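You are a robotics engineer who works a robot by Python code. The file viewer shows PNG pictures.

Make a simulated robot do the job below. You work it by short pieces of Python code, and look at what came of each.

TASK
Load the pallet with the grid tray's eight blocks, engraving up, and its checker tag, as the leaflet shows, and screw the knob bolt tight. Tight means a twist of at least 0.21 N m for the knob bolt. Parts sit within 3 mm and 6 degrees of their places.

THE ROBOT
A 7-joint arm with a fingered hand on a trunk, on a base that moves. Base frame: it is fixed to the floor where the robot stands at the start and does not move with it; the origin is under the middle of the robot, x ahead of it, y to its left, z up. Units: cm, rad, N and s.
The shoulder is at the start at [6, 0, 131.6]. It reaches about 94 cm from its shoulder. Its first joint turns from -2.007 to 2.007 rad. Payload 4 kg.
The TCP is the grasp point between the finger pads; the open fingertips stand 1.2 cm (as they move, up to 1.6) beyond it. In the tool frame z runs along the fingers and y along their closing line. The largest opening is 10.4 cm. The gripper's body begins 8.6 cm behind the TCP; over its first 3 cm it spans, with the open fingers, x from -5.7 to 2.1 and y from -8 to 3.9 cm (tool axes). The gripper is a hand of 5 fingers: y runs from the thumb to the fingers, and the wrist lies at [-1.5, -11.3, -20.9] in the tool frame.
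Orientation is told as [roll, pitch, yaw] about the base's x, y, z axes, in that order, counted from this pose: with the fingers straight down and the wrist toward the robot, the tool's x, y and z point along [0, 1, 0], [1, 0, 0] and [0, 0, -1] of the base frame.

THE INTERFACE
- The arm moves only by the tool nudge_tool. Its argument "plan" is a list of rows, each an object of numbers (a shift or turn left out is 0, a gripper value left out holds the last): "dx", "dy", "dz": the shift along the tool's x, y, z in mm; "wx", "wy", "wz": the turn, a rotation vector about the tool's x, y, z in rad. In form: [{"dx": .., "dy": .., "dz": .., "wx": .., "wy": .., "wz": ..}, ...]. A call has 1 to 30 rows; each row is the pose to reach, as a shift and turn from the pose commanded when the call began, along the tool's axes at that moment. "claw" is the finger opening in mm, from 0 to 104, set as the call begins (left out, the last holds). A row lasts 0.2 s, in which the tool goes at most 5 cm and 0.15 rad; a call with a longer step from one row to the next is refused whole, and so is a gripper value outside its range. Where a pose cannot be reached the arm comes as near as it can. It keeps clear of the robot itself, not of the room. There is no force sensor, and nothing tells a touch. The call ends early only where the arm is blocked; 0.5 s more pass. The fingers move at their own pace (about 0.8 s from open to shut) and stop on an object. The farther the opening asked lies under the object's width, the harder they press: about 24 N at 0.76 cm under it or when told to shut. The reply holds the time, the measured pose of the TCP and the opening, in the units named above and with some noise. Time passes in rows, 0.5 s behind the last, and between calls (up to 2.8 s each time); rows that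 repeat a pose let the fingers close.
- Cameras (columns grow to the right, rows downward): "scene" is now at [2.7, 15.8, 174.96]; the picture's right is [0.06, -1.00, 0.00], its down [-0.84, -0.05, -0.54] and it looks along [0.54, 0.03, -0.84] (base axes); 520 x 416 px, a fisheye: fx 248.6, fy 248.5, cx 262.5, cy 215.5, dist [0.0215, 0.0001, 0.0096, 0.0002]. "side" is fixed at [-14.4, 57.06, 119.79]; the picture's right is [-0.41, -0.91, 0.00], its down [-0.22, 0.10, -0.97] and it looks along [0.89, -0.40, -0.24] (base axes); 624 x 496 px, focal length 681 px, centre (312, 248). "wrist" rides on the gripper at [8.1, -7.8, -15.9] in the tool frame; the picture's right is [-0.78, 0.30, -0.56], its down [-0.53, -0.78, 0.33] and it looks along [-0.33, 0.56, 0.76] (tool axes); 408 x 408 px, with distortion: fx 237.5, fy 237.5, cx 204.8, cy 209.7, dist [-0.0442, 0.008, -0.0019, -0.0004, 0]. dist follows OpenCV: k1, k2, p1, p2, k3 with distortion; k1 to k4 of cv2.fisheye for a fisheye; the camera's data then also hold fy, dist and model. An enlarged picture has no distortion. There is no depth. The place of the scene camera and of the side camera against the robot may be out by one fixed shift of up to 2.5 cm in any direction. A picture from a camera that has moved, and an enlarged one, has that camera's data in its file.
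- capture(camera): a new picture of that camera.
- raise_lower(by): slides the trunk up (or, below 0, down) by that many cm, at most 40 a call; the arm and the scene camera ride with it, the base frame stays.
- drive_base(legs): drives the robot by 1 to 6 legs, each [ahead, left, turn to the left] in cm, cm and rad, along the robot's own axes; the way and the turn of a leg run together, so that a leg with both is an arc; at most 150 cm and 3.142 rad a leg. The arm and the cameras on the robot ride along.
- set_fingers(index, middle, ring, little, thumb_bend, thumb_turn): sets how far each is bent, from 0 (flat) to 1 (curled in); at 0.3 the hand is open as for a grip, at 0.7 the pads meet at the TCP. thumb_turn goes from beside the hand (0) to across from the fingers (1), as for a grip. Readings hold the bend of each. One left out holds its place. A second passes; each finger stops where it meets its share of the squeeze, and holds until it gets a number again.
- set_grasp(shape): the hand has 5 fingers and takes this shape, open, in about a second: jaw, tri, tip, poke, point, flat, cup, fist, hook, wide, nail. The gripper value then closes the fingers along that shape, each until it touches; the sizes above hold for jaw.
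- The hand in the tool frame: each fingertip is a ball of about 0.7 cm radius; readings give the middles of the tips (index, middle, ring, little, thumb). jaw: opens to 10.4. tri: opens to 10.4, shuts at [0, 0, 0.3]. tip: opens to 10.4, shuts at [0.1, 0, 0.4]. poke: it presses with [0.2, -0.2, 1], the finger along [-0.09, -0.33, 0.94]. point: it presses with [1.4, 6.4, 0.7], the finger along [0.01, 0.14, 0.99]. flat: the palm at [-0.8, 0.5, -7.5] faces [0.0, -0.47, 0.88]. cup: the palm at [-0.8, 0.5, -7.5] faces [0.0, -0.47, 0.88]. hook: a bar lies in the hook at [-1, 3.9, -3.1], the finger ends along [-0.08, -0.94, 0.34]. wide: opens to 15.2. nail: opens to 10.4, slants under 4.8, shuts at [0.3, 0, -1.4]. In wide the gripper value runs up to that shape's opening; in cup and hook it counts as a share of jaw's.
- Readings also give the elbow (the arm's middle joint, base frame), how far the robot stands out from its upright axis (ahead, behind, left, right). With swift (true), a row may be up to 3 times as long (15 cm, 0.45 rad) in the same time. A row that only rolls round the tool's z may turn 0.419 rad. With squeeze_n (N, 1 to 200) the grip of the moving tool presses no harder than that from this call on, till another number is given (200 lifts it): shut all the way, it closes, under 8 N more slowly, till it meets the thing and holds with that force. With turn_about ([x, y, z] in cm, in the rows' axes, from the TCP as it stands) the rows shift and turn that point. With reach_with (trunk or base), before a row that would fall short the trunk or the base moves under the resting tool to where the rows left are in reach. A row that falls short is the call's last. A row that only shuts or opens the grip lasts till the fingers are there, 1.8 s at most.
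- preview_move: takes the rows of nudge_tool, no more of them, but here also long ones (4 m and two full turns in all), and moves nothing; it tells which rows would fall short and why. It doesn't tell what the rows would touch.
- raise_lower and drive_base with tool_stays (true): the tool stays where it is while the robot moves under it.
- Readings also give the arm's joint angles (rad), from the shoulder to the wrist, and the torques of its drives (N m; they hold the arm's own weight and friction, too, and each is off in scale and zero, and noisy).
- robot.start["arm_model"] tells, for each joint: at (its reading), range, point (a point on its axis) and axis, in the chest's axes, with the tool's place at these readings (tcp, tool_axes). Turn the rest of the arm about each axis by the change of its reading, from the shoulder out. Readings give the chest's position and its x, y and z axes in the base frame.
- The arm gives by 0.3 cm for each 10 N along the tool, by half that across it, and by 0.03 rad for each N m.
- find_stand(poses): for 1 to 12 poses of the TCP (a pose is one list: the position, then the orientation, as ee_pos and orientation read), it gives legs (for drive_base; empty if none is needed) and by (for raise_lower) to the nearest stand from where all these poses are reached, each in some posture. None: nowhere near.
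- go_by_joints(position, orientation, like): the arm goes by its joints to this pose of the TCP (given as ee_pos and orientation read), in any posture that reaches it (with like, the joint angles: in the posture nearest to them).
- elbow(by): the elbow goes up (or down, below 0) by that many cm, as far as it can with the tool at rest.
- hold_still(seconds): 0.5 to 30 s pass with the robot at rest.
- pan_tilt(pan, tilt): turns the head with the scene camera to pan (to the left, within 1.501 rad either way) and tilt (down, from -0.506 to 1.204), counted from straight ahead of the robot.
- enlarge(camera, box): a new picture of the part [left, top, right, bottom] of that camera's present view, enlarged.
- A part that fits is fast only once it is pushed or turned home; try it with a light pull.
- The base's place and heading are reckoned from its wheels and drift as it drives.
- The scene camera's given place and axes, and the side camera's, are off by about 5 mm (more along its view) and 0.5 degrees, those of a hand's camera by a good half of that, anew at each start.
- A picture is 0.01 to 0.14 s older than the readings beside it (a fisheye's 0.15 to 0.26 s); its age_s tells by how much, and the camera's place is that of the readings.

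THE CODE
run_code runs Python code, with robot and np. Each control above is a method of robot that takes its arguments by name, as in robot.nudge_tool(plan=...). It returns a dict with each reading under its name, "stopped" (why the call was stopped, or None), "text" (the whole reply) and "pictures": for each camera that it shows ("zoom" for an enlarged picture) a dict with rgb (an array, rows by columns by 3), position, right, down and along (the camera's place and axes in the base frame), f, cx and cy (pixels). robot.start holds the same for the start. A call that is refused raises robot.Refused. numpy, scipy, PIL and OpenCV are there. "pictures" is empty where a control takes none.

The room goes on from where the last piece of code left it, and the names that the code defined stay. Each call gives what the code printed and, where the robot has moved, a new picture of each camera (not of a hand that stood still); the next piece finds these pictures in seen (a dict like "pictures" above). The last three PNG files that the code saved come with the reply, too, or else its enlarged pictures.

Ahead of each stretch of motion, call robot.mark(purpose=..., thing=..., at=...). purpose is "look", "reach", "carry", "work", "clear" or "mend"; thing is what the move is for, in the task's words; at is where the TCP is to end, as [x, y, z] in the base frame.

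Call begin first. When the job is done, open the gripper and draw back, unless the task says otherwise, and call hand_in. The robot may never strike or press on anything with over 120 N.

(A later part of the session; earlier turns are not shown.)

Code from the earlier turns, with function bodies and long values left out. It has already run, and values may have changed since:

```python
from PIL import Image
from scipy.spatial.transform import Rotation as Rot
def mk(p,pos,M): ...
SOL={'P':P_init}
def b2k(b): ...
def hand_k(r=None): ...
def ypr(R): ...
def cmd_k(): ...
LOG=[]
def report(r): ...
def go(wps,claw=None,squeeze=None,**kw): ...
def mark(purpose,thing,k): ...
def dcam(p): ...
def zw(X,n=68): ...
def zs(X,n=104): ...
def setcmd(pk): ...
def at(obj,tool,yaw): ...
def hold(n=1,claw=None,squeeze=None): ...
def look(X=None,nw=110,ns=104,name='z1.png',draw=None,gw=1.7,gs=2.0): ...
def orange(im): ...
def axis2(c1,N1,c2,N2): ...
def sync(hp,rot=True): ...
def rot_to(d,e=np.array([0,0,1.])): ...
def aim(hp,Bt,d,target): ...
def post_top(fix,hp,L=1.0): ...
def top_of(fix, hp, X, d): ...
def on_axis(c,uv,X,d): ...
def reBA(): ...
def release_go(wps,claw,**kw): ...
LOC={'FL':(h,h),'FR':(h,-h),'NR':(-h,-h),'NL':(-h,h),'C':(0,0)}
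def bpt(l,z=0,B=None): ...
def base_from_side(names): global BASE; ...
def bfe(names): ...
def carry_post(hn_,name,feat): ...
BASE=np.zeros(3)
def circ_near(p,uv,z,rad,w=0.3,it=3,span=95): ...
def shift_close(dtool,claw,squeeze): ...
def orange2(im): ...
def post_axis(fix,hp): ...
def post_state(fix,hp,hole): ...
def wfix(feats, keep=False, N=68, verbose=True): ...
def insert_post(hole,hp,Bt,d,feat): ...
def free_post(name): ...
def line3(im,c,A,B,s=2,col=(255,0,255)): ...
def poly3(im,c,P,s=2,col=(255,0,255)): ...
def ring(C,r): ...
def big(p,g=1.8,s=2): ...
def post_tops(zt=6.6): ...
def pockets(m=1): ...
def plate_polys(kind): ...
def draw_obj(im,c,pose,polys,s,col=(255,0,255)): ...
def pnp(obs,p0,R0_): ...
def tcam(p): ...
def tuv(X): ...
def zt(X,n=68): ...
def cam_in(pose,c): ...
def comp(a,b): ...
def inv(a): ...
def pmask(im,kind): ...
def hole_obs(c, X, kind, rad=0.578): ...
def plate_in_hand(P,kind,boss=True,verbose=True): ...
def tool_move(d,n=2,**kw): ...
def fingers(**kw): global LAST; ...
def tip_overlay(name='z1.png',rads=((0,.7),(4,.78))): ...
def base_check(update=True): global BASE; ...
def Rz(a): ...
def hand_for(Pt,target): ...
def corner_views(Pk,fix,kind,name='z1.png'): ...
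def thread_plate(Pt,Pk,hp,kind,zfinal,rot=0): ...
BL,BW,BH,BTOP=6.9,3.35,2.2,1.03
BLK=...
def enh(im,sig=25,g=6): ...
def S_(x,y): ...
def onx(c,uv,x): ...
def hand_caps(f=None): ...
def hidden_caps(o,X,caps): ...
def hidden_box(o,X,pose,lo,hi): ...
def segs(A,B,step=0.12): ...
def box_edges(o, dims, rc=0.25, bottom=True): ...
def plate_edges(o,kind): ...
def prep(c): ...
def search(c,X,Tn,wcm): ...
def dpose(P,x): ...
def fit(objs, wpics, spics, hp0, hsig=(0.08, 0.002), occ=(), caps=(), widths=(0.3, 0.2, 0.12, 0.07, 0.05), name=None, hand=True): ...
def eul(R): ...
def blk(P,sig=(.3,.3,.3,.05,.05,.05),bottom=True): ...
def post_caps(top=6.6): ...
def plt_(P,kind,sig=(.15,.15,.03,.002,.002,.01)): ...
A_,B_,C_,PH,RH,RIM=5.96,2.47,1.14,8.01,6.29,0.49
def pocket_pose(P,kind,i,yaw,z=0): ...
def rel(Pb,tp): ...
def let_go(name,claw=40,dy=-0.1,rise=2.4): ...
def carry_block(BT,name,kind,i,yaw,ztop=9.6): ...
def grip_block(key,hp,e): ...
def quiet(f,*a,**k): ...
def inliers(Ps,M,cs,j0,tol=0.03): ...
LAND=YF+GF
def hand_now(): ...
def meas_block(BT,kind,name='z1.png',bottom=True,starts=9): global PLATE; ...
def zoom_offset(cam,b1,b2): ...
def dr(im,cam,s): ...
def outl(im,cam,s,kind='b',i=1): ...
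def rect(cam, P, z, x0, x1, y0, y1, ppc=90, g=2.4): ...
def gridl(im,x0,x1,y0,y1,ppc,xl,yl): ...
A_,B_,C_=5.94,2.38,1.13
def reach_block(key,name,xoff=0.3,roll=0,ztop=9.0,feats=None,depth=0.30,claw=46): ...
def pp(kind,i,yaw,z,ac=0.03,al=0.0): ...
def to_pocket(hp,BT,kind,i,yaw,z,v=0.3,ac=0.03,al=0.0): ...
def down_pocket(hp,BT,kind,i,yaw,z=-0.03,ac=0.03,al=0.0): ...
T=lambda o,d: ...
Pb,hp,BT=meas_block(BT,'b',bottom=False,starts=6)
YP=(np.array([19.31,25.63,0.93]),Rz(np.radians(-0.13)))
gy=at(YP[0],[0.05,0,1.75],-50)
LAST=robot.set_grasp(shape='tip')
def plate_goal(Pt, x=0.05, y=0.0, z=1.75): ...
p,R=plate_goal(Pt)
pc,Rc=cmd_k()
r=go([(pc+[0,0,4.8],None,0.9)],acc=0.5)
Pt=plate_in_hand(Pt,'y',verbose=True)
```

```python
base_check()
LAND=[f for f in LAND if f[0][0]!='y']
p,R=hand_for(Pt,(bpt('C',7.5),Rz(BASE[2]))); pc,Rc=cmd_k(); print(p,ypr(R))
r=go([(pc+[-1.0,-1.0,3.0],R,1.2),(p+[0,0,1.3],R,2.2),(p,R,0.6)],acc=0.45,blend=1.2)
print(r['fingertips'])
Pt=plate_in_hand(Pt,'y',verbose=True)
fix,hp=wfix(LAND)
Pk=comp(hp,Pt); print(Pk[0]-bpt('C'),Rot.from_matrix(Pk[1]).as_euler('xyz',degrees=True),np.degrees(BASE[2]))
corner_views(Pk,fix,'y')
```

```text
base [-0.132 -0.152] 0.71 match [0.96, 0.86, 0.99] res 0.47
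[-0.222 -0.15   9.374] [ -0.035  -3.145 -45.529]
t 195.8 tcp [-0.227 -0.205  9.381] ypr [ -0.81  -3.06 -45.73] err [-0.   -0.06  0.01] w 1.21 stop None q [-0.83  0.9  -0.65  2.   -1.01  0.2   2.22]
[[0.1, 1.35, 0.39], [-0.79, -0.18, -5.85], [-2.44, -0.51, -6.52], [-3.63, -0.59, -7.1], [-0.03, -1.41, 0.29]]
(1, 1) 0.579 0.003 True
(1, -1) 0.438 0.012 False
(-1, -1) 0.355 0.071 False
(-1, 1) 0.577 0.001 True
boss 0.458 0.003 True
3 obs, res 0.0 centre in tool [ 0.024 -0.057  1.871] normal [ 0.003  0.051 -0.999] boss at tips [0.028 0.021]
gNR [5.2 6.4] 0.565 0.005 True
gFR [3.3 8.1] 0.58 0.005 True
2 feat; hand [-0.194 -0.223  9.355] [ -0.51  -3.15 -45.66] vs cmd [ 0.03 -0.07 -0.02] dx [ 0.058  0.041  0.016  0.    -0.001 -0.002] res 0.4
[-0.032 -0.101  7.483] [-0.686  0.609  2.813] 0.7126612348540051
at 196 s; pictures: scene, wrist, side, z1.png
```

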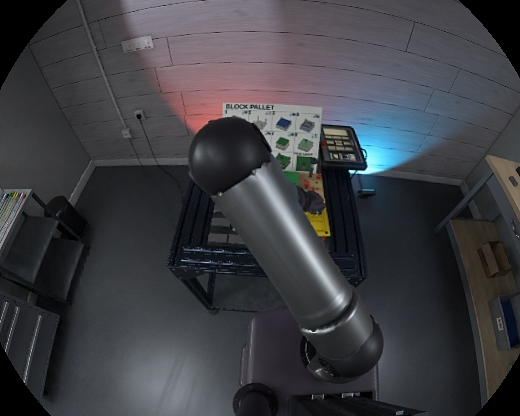

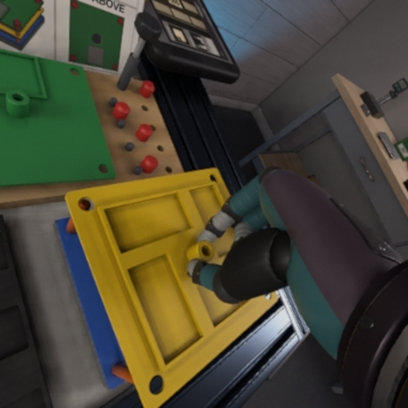

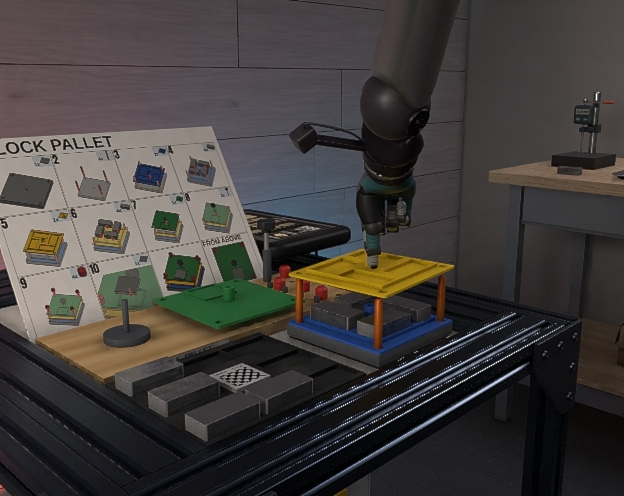

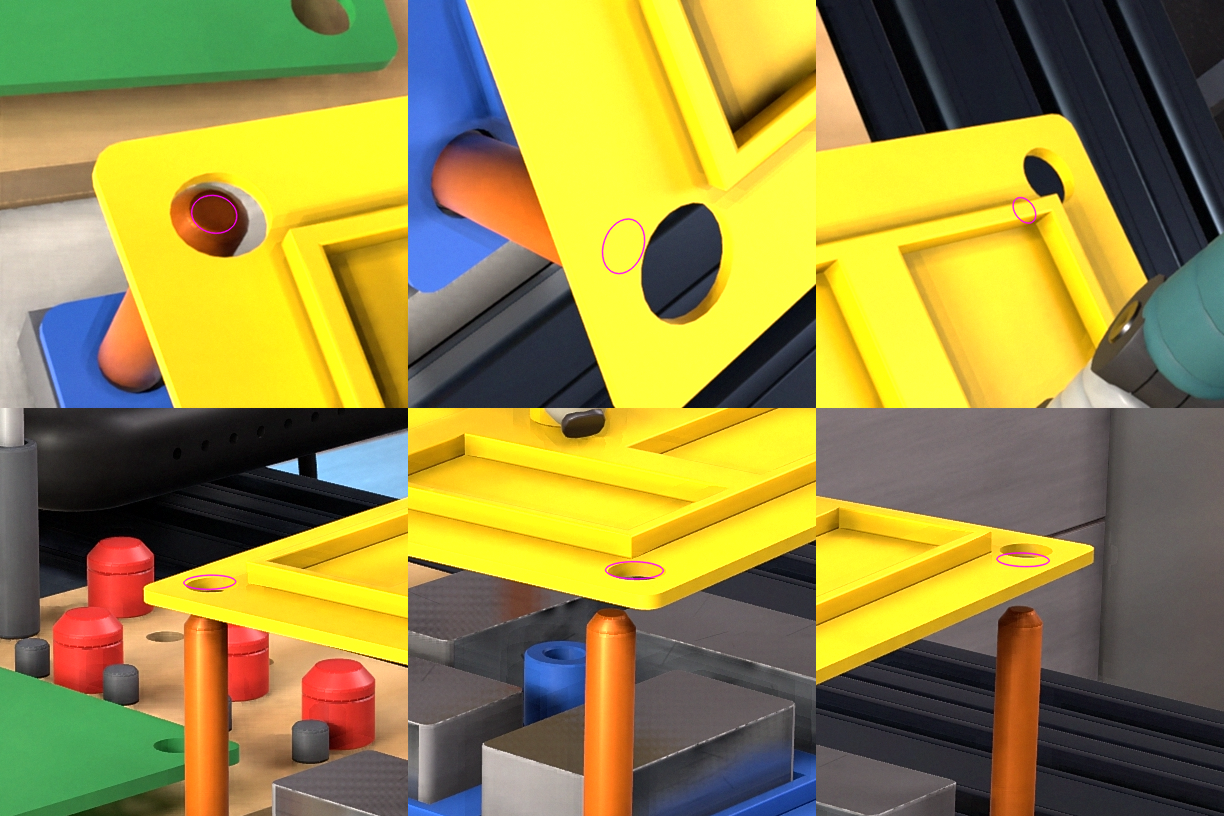

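```python
def fit_plate(Pk,hp,kind,name='z1.png'):
    w=[zw(Pk[0]+Pk[1]@[3,3,0],300)]; s=[zs(Pk[0],180)]
    Ps,hp1,M,cs=fit([plt_(Pk,kind,(.1,.1,.1,.03,.03,.02))],w,s,hp,hsig=(.05,.002),widths=(.45,.3,.2,.12,.08),name=name)
    P=Ps[0]; print(P[0]-bpt('C'),Rot.from_matrix(P[1]).as_euler('xyz',degrees=True).round(2),'base yaw',np.degrees(BASE[2]).round(2))
    for n in ('FL','FR','NR','NL'): print(n,(P[0]+P[1]@np.r_[LOC[n],0]-bpt(n)).round(2),end='; ')
    return P,hp1
Pk2,hp2=fit_plate(Pk,hp,'y','z2.png')
corner_views(Pk2,fix,'y')
pt=post_tops() if False else None
```

```text
c0 o0 n535 0.017; c1 o0 n614 0.010
[-0.108 -0.106  7.571] [-1.66  0.85  2.68] base yaw 0.71
FL [-0.35  0.12  7.27]; FR [0.12 0.14 7.67]; NR [ 0.14 -0.33  7.87]; NL [-0.34 -0.35  7.47];
at 196 s; pictures: z2.png, z1.png
```

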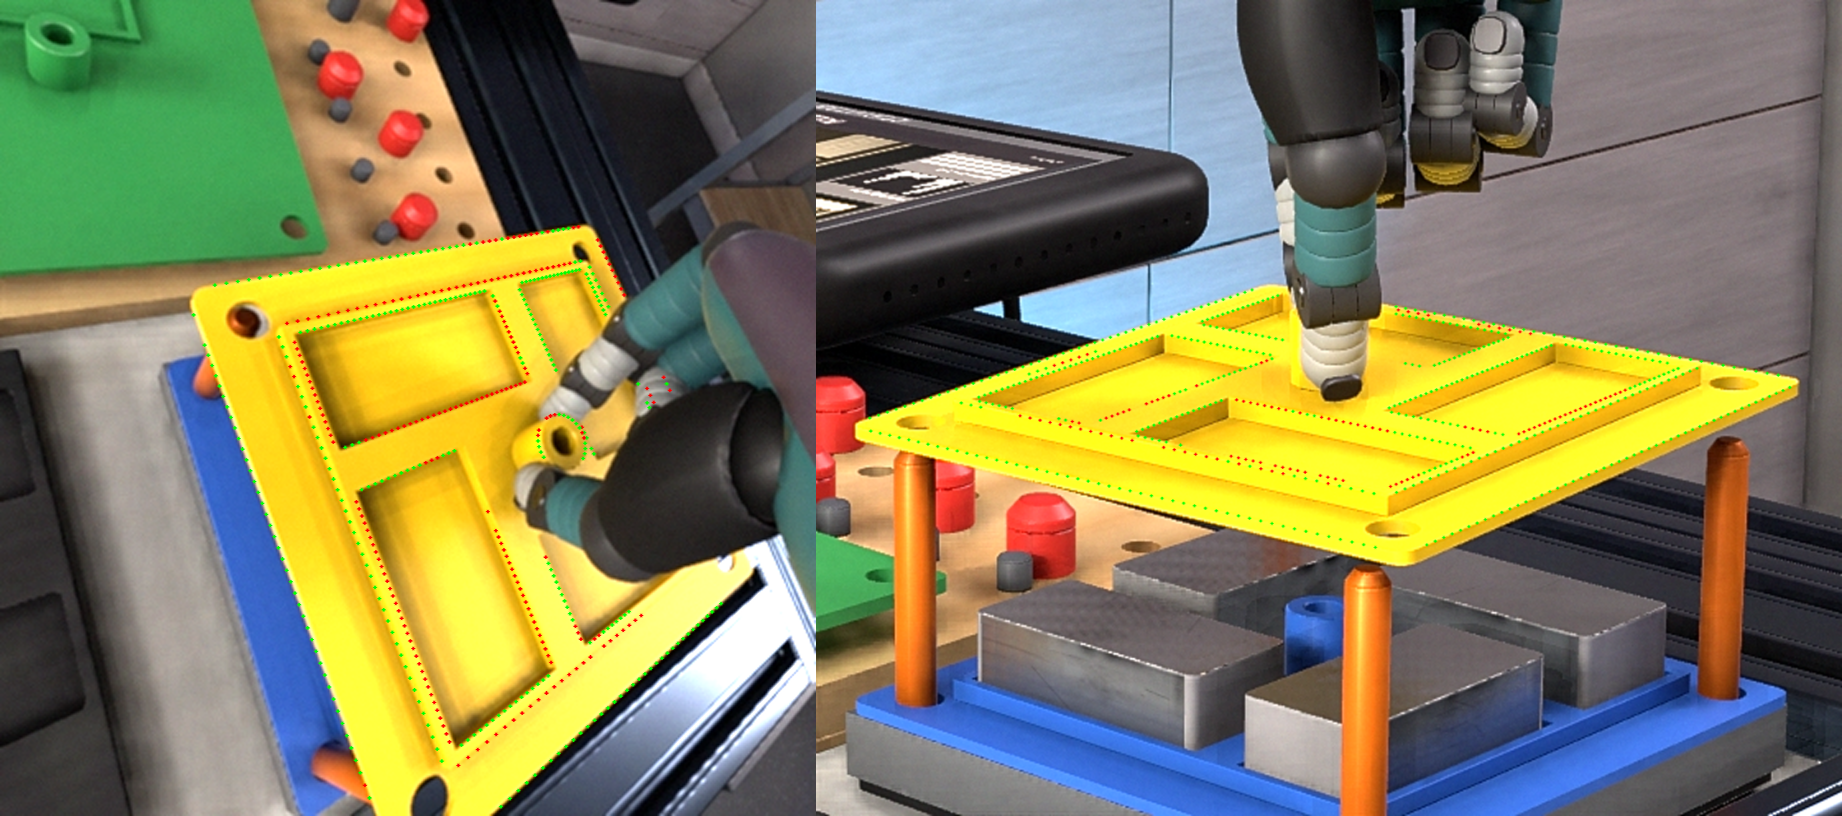

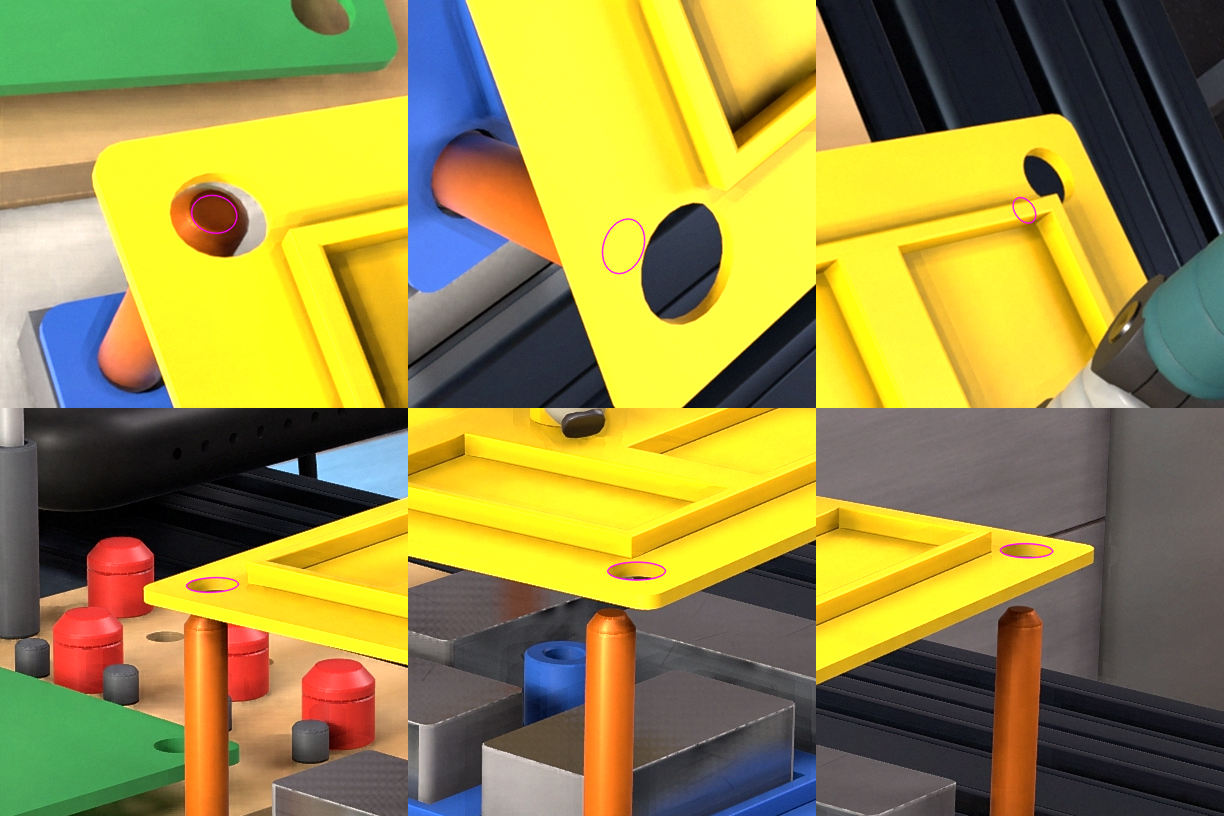

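```python
Pt=comp(inv(hp2),Pk2); sync(hp2)
p,R=hand_for(Pt,(bpt('C',7.2),Rz(BASE[2])))
r=go([(p,R,0.25),(p-[0,0,1.6],R,0.35)],blend=0); print(r['fingertips'])
fix,hp=wfix(LAND,verbose=False)
Pk2,hp2=fit_plate(comp(hp,Pt),hp,'y','z2.png')
P2=comp(inv(hp2),Pk2); print('in hand',P2[0]-Pt[0],np.degrees(Rot.from_matrix(P2[1]@Pt[1].T).as_rotvec()))
```

```text
t 197.6 tcp [ 0.064 -0.197  7.281] ypr [  1.14  -2.15 -47.74] err [ 0.24  0.05 -0.06] w 1.21 stop None q [-0.84  0.98 -0.67  1.99 -0.98  0.13  2.28]
[[0.1, 1.35, 0.39], [-0.79, -0.18, -5.85], [-2.44, -0.51, -6.52], [-3.63, -0.59, -7.1], [-0.03, -1.41, 0.29]]
2 feat; hand [ 0.006 -0.151  7.249] [  1.39  -2.31 -47.8 ] vs cmd [ 0.18  0.09 -0.1 ] dx [-0.011  0.054  0.008  0.    -0.002 -0.002] res 0.4
c0 o0 n533 0.018; c1 o0 n597 0.010
[ 0.131 -0.018  5.468] [0.28 0.28 0.74] base yaw 0.71
FL [ 0.13 -0.02  5.47]; FR [ 0.13 -0.02  5.4 ]; NR [ 0.13 -0.02  5.47]; NL [ 0.13 -0.02  5.53]; in hand [-0.061  0.05   0.063] [ 0.295 -0.096 -0.052]
at 198 s; pictures: scene, wrist, side, z2.png
```

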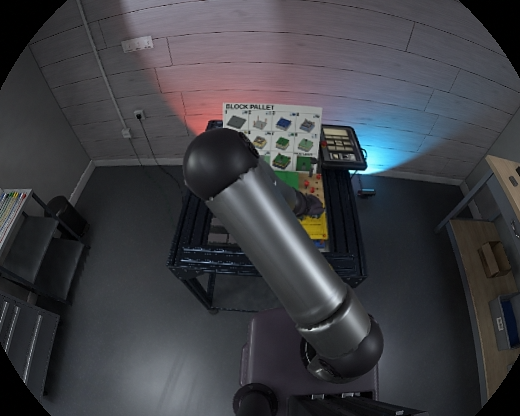

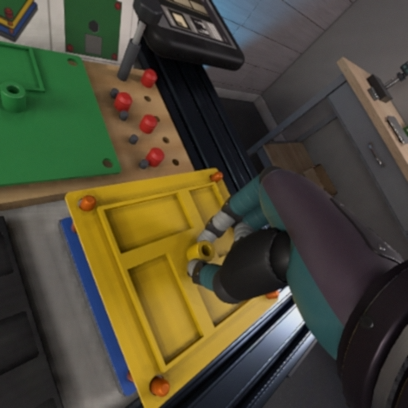

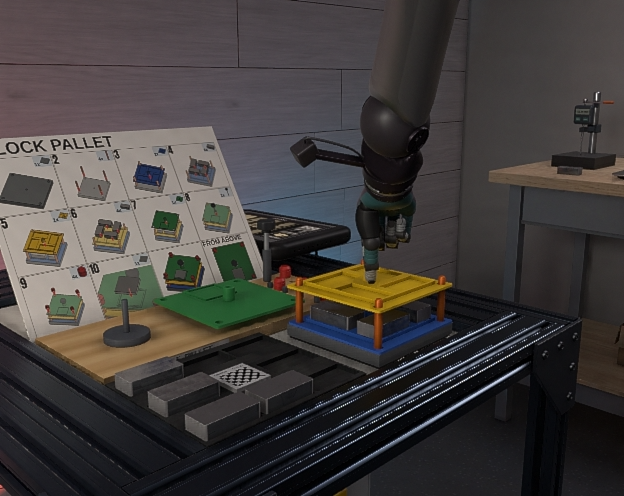

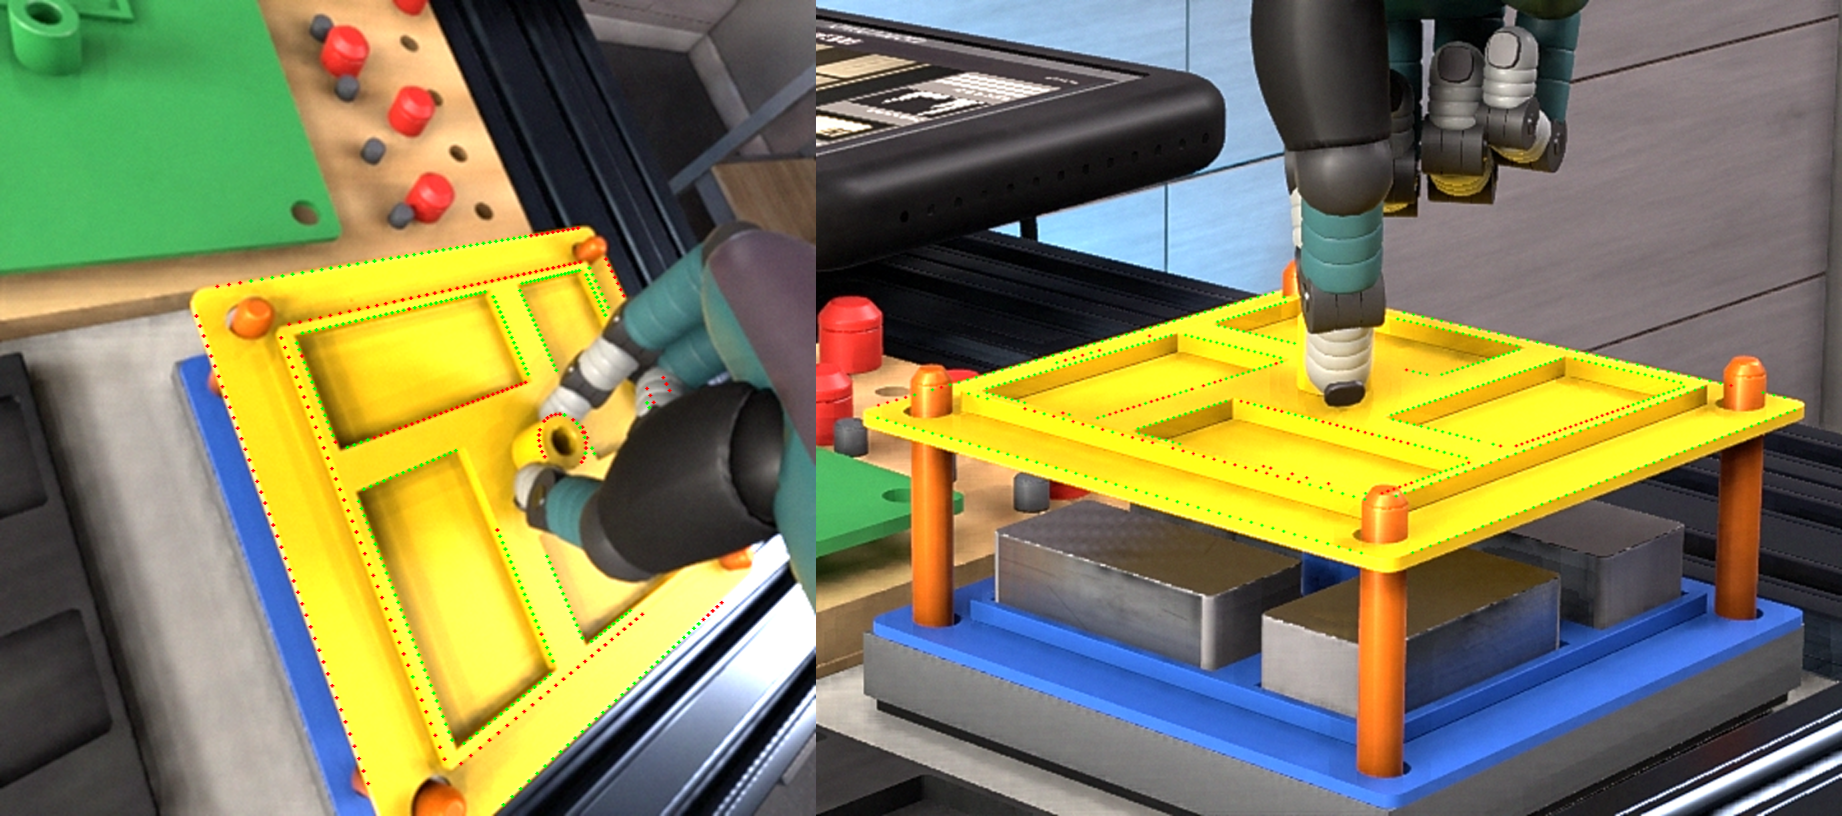

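```python
Pt=P2; sync(hp2)
p,R=hand_for(Pt,(bpt('C',2.80)+[-0.04,-0.03,0],Rz(BASE[2]))); pc=cmd_k()[0]
r=go([(np.r_[p[:2],pc[2]-0.6],R,0.6),(p+[0,0,0.5],R,0.8),(p,R,0.35)],blend=0,acc=0.6); print(r['fingertips'])
fix,hp=wfix(LAND,verbose=False)
Pk2,hp2=fit_plate(comp(hp,Pt),hp,'y','z2.png')
P2=comp(inv(hp2),Pk2); print('in hand',P2[0]-Pt[0],np.degrees(Rot.from_matrix(P2[1]@Pt[1].T).as_rotvec()))
```

```text
t 199.1 tcp [-0.183 -0.167  4.551] ypr [  1.2   -2.89 -47.79] err [ 0.03  0.02 -0.05] w 1.19 stop None q [-0.9   1.11 -0.72  1.97 -0.94  0.06  2.35]
[[-0.05, 1.28, 0.43], [-0.79, -0.18, -5.85], [-2.44, -0.51, -6.52], [-3.63, -0.59, -7.1], [-0.09, -1.45, 0.24]]
2 feat; hand [-0.195 -0.116  4.567] [  1.44  -3.07 -47.83] vs cmd [ 0.02  0.07 -0.04] dx [-0.012  0.014  0.014  0.    -0.001 -0.001] res 0.2
c0 o0 n522 0.019; c1 o0 n625 0.010
[-0.041 -0.034  2.819] [-0.07  0.03  0.58] base yaw 0.71
FL [-0.02 -0.05  2.81]; FR [-0.06 -0.05  2.82]; NR [-0.06 -0.02  2.83]; NL [-0.03 -0.02  2.81]; in hand [ 0.002  0.015 -0.027] [ 0.316 -0.104  0.13 ]
at 199 s; pictures: scene, wrist, side, z2.png
```

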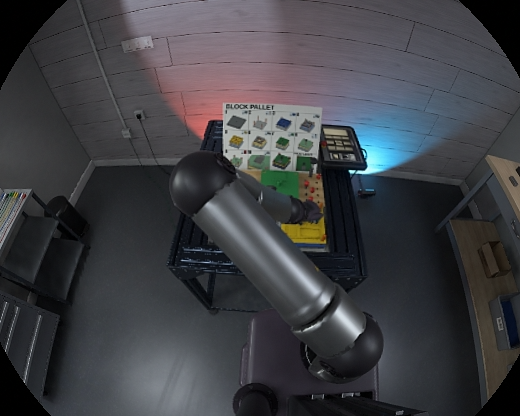

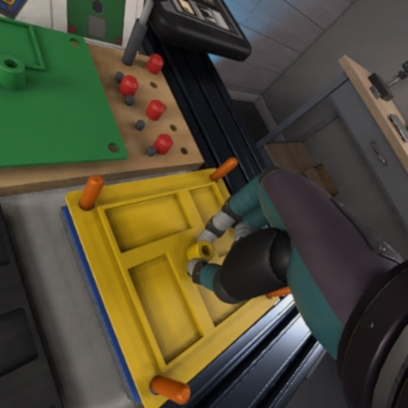

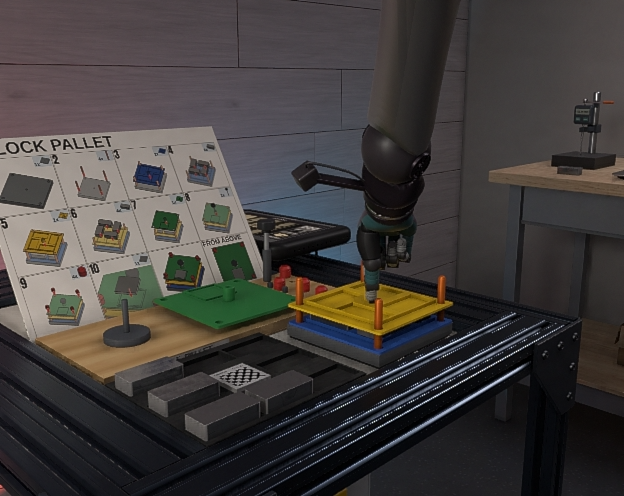

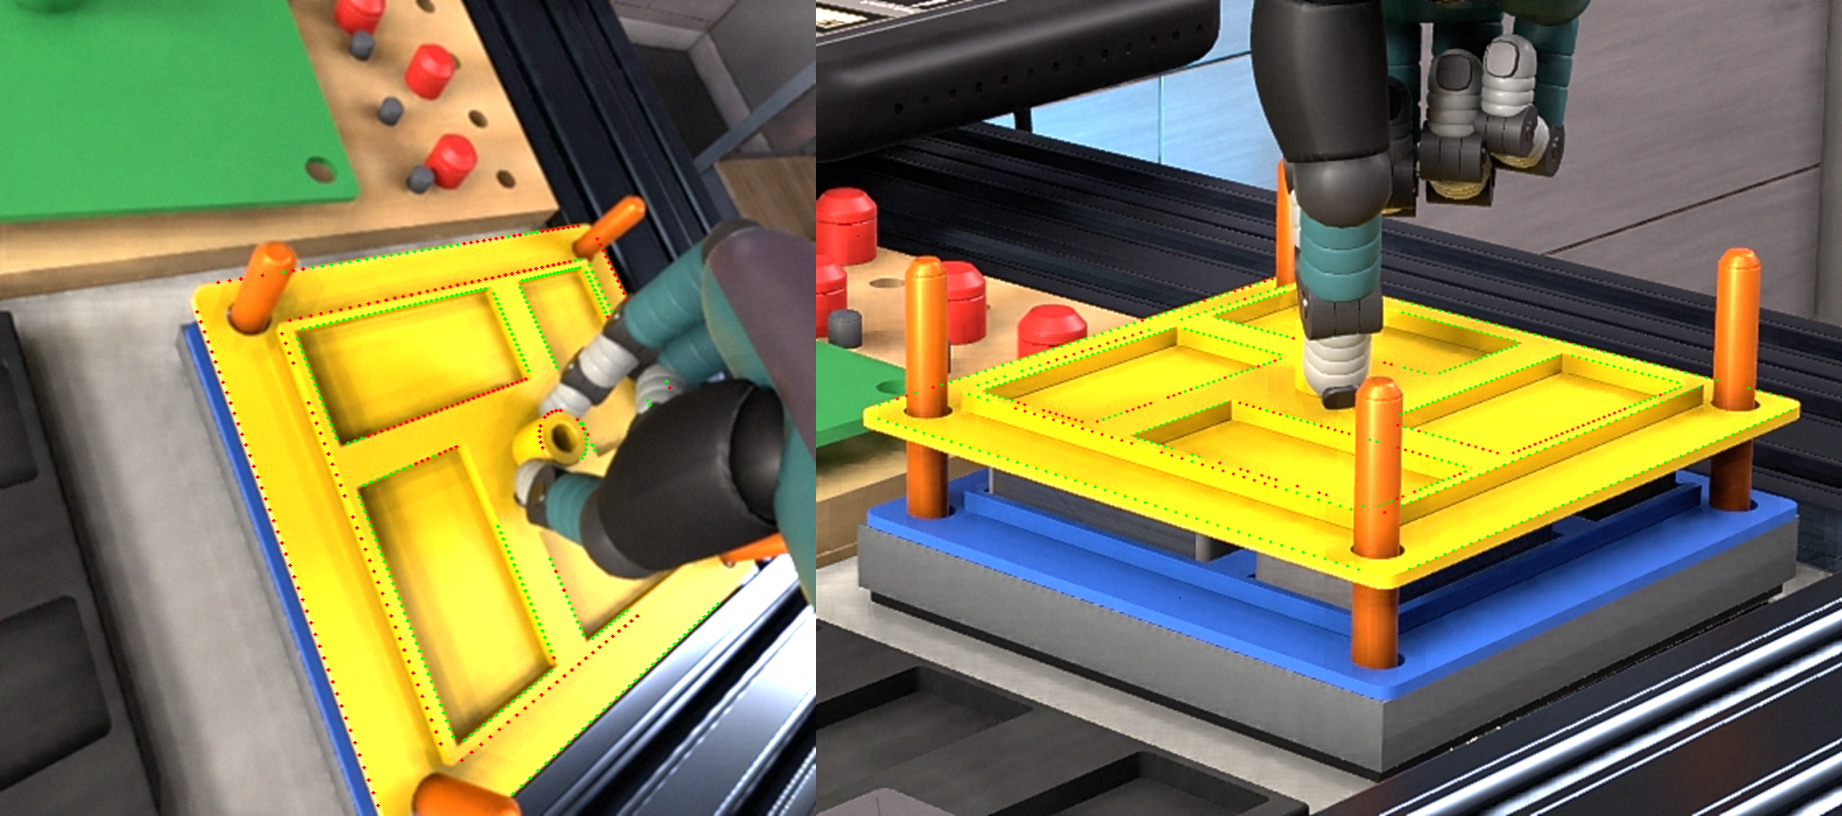

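```python
PLATE=Pk2; PLACED=[]
sync(hp2); pc,Rc=cmd_k()
g=np.array([BLK['nm'][0]+0.05,BLK['nm'][1]-0.3,BTOP-0.33])
mark('clear','yellow tray',pc+[0,0,4.5])
hold(1,40)
go([(pc+[0,0,2.6],None,1.3)])
mark('reach','fifth block',g)
r=go([(np.r_[pc[:2],9.6],None,2.2),(np.r_[g[:2],9.0],0,3.8),(g+[0,0,4.6],0,1.8)],blend=1.8)
LAST=robot.set_grasp(shape='tri'); report(LAST)
r=go([(g+[0,0,2.4],0,0.9),(g,0,1.3)],claw=46,blend=0)
fix,hp=wfix(LAND,verbose=False); e=hp[0]-g; print(e)
look(g,130,130)
```

```text
t 200.7 tcp [-0.184 -0.113  4.521] ypr [  1.2   -2.89 -47.79] err [ 0.05  0.06 -0.08] w 4.26 stop None q [-0.9   1.11 -0.72  1.97 -0.94  0.06  2.35]
t 202.1 tcp [-0.194 -0.228  7.101] ypr [  1.14  -2.89 -47.79] err [ 0.04 -0.05 -0.1 ] w 4.08 stop None q [-0.86  0.99 -0.68  2.   -1.01  0.13  2.34]
t 204.7 tcp [-7.128 22.846  5.452] ypr [-0.21  0.14 -0.12] err [-0.05  0.13  0.15] w 4.07 stop None q [-1.5   1.2  -0.92  2.02 -0.94 -0.3   2.14]
t 205.6 tcp [-7.144 22.831  5.432] ypr [-0.21  0.14 -0.12] err [-0.06  0.11  0.13] w 9.68 stop None q [-1.5   1.2  -0.92  2.02 -0.94 -0.3   2.14]
t 207.3 tcp [-7.193 22.85   0.822] ypr [-0.1   0.14 -0.12] err [-0.11  0.13  0.12] w 4.23 stop None q [-1.52  1.36 -0.91  1.96 -0.8  -0.36  2.14]
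1 feat; hand [-7.107 22.852  0.892] [ 0.13 -0.12 -0.08] vs cmd [-0.03  0.13  0.19] dx [ 0.043  0.005  0.07  -0.    -0.001  0.   ] res 0.1
[-0.027  0.132  0.192]
at 207 s; pictures: scene, wrist, side, z1.png
```

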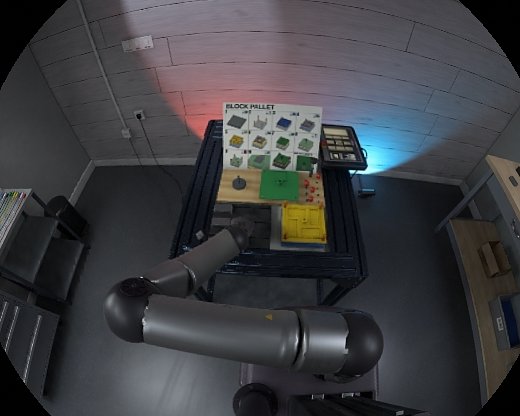

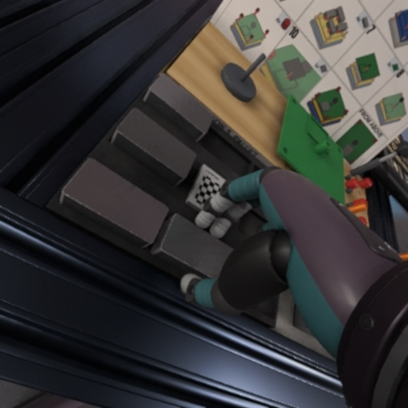

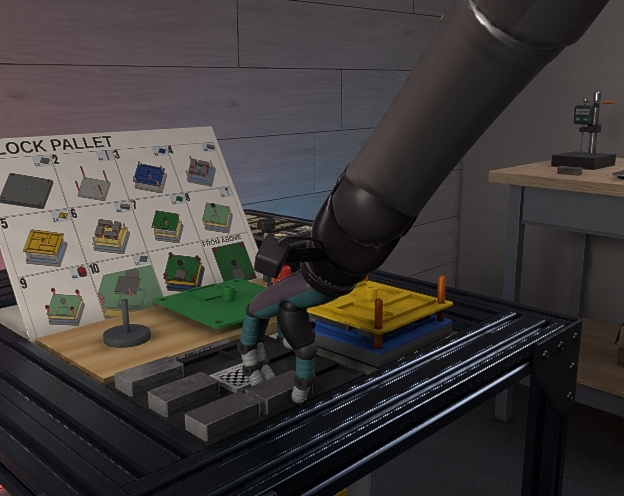

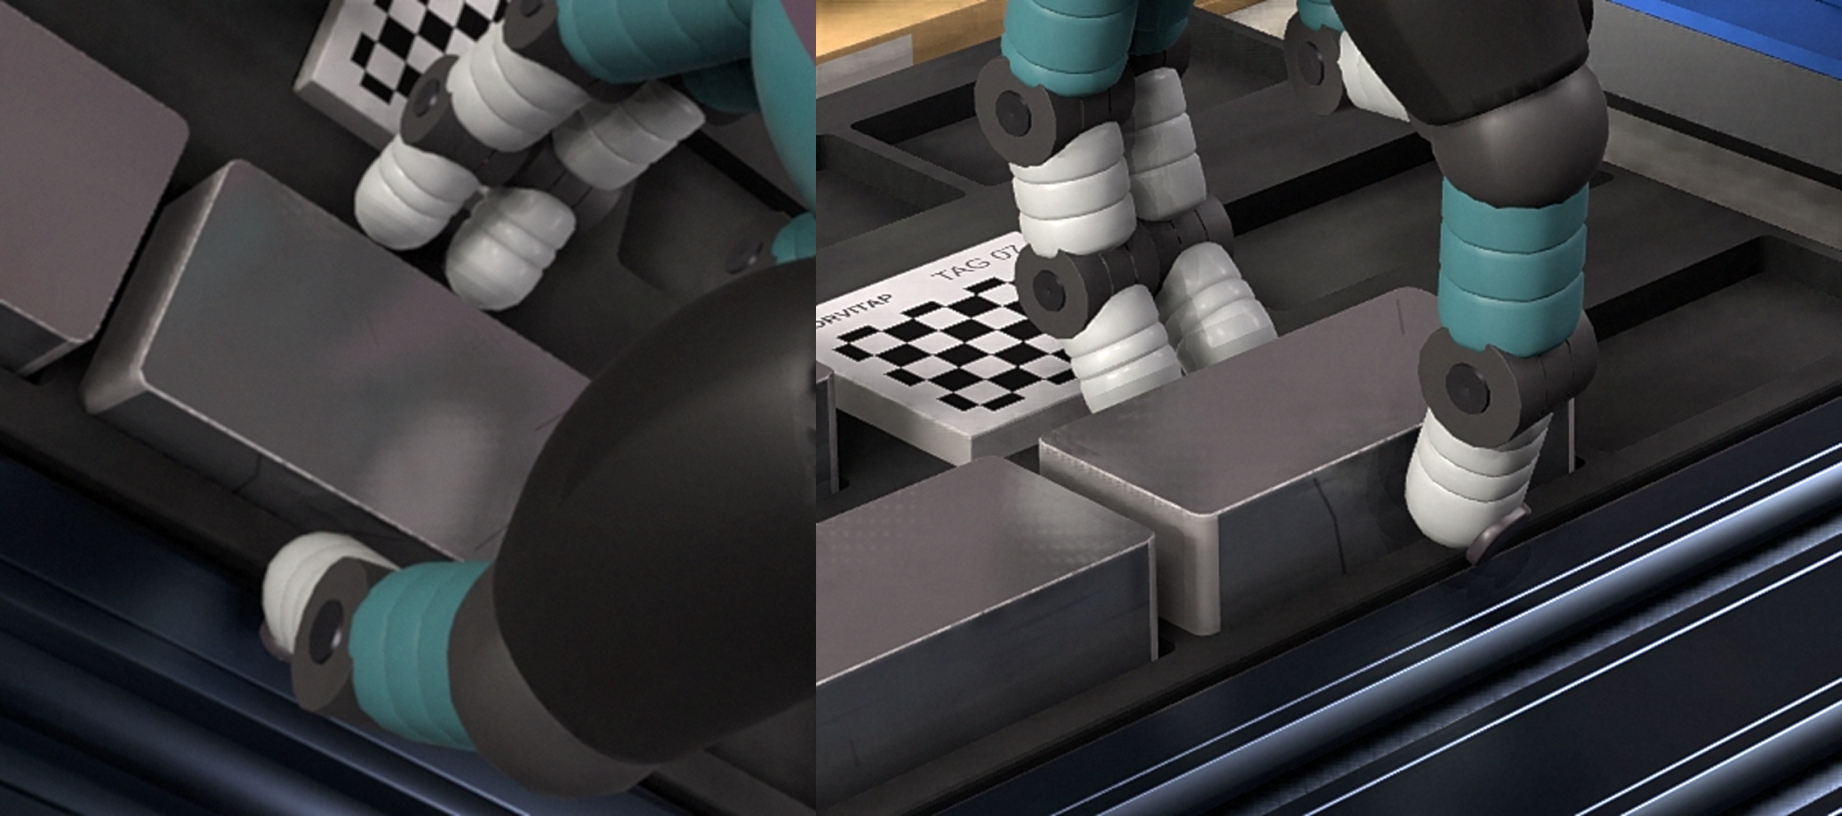

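```python
BT=grip_block('nm',hp,e*np.array([1,1,0.8]))
PLATE_Y=PLATE
Pb,hp,BT=carry_block(BT,'fifth block','y',2,-90,ztop=9.8)
```

```text
t 208.4 tcp [-7.216 22.763  0.592] ypr [-0.21  0.14 -0.12] err [-0.14  0.04 -0.15] w 2.95 stop None q [-1.52  1.37 -0.91  1.96 -0.8  -0.37  2.14]
[[0.81, 2.06, 0.45], [-0.89, 2.11, 0.34]] [-0.07, -2.2, 0.27]
t 213.0 tcp [-2.778  3.866  5.654] ypr [ -0.25   0.13 -89.45] err [ 0.14 -0.03 -0.11] w 2.69 stop None q [-0.67  0.97 -0.34  1.72 -0.43  0.8   2.34]
[[0.81, 2.06, 0.45], [-0.89, 2.11, 0.34]] [-0.07, -2.2, 0.27]
landmarks 1 scores [271, 270, 270, 270, 269, 269, 269, 269, 269]
c0 o0 n153 0.011; c0 o1 n99 0.021; c1 o0 n153 0.014; c1 o1 n506 0.031; c2 o0 n170 0.008; c2 o1 n298 0.007; c3 o0 n169 0.010; c3 o1 n411 0.010
plate [-0.137 -0.286  2.851] 0.32 hand-cmd [-0.03 -0.12 -0.15] block in hand [ 0.259 -0.032  1.821] turned [ 0.3  -0.59  0.72]
  block vs pocket: across 0.046 along -0.131 height 0.932, angles [-0.7   0.32 -0.44]
at 213 s; pictures: scene, wrist, side, z1.png
```

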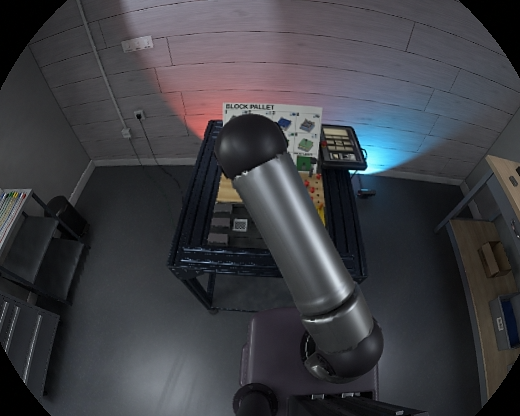

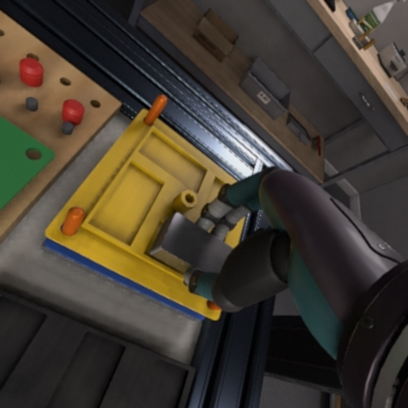

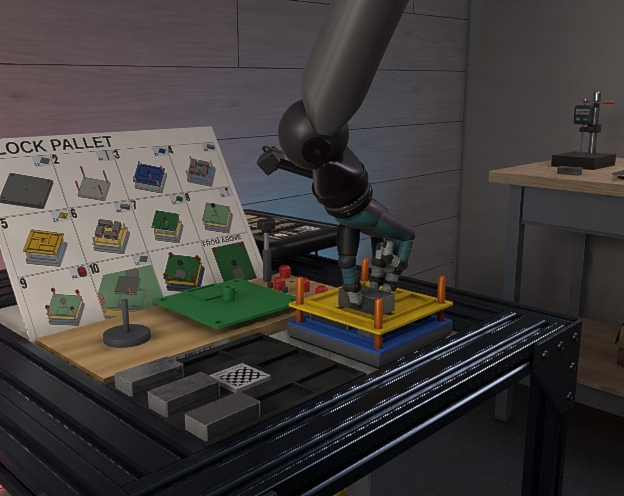

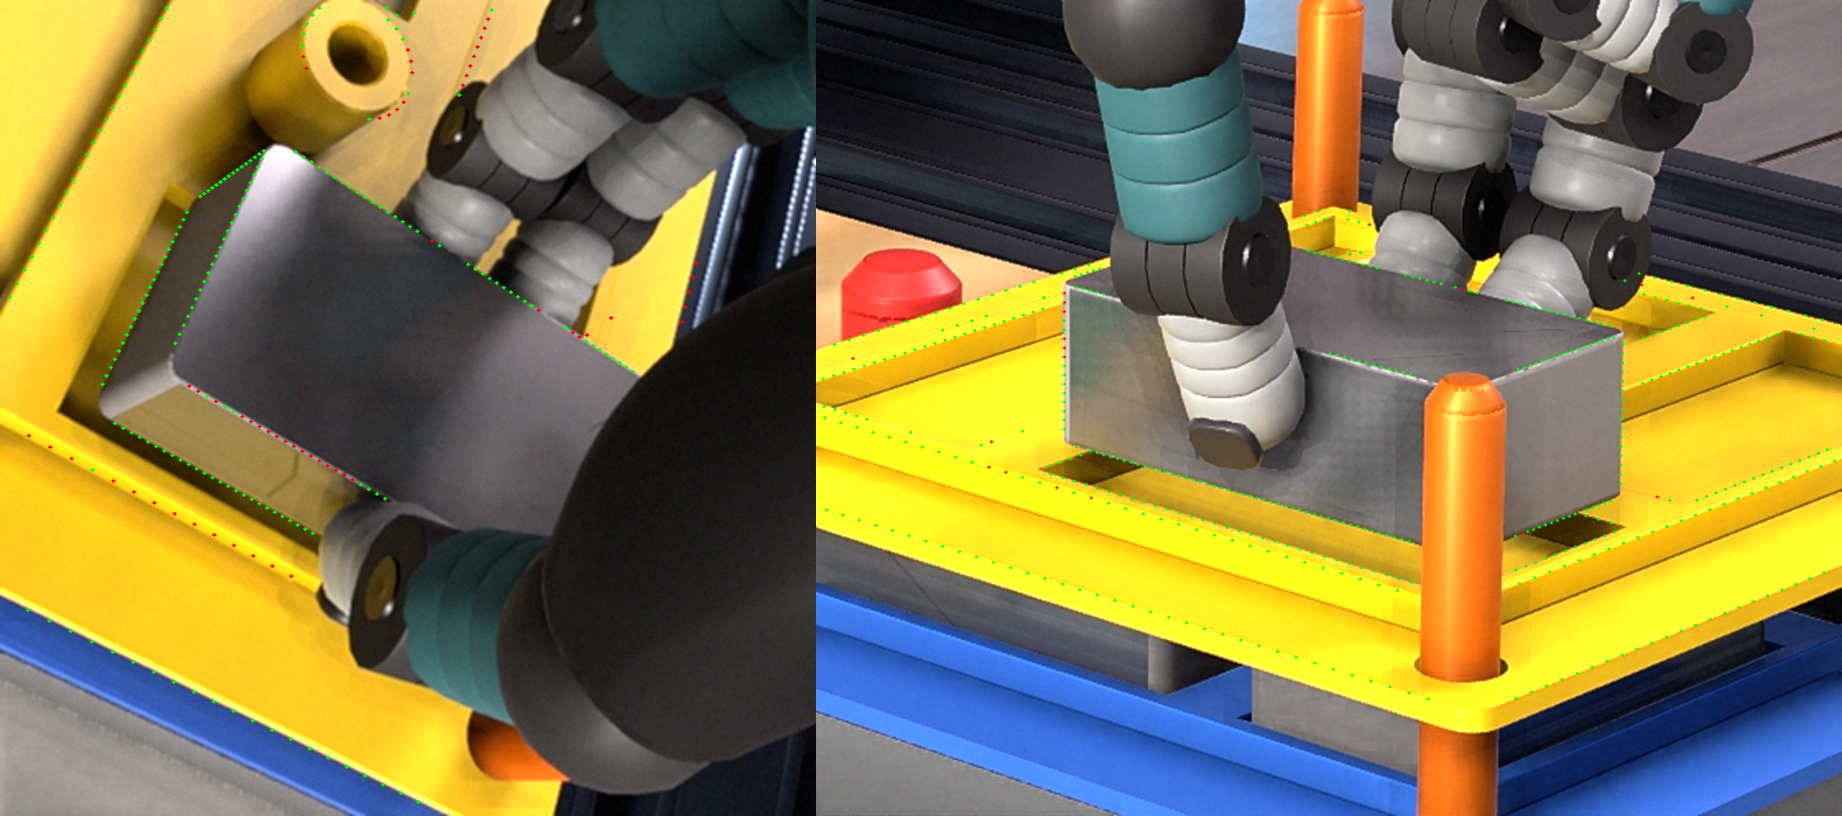

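```python
def hcam(p,hp): return mk(p,hp[0]+hp[1]@SOL['wp'],hp[1]@SOL['wm'])
a=zw(PLATE[0]+[1,1,0.5],220); ca=hcam(a,hp)
b=zs(PLATE[0]+[0,0,0.5],180); cb=dcam(b)
ims=[]
for c,gn in ((ca,1.3),(cb,1.3)):
    im=rect(c,PLATE,RIM,-8.5,8.5,-8.5,8.5,55,gn); gridl(im,-8.5,8.5,-8.5,8.5,55,[-RH,-A_,-B_,-C_,C_,B_,A_,RH],[-RH,-A_,-B_,-C_,C_,B_,A_,RH]); ims.append(im)
Image.fromarray(np.hstack(ims)).save('z1.png')
```

```text
at 213 s; pictures: z1.png
```

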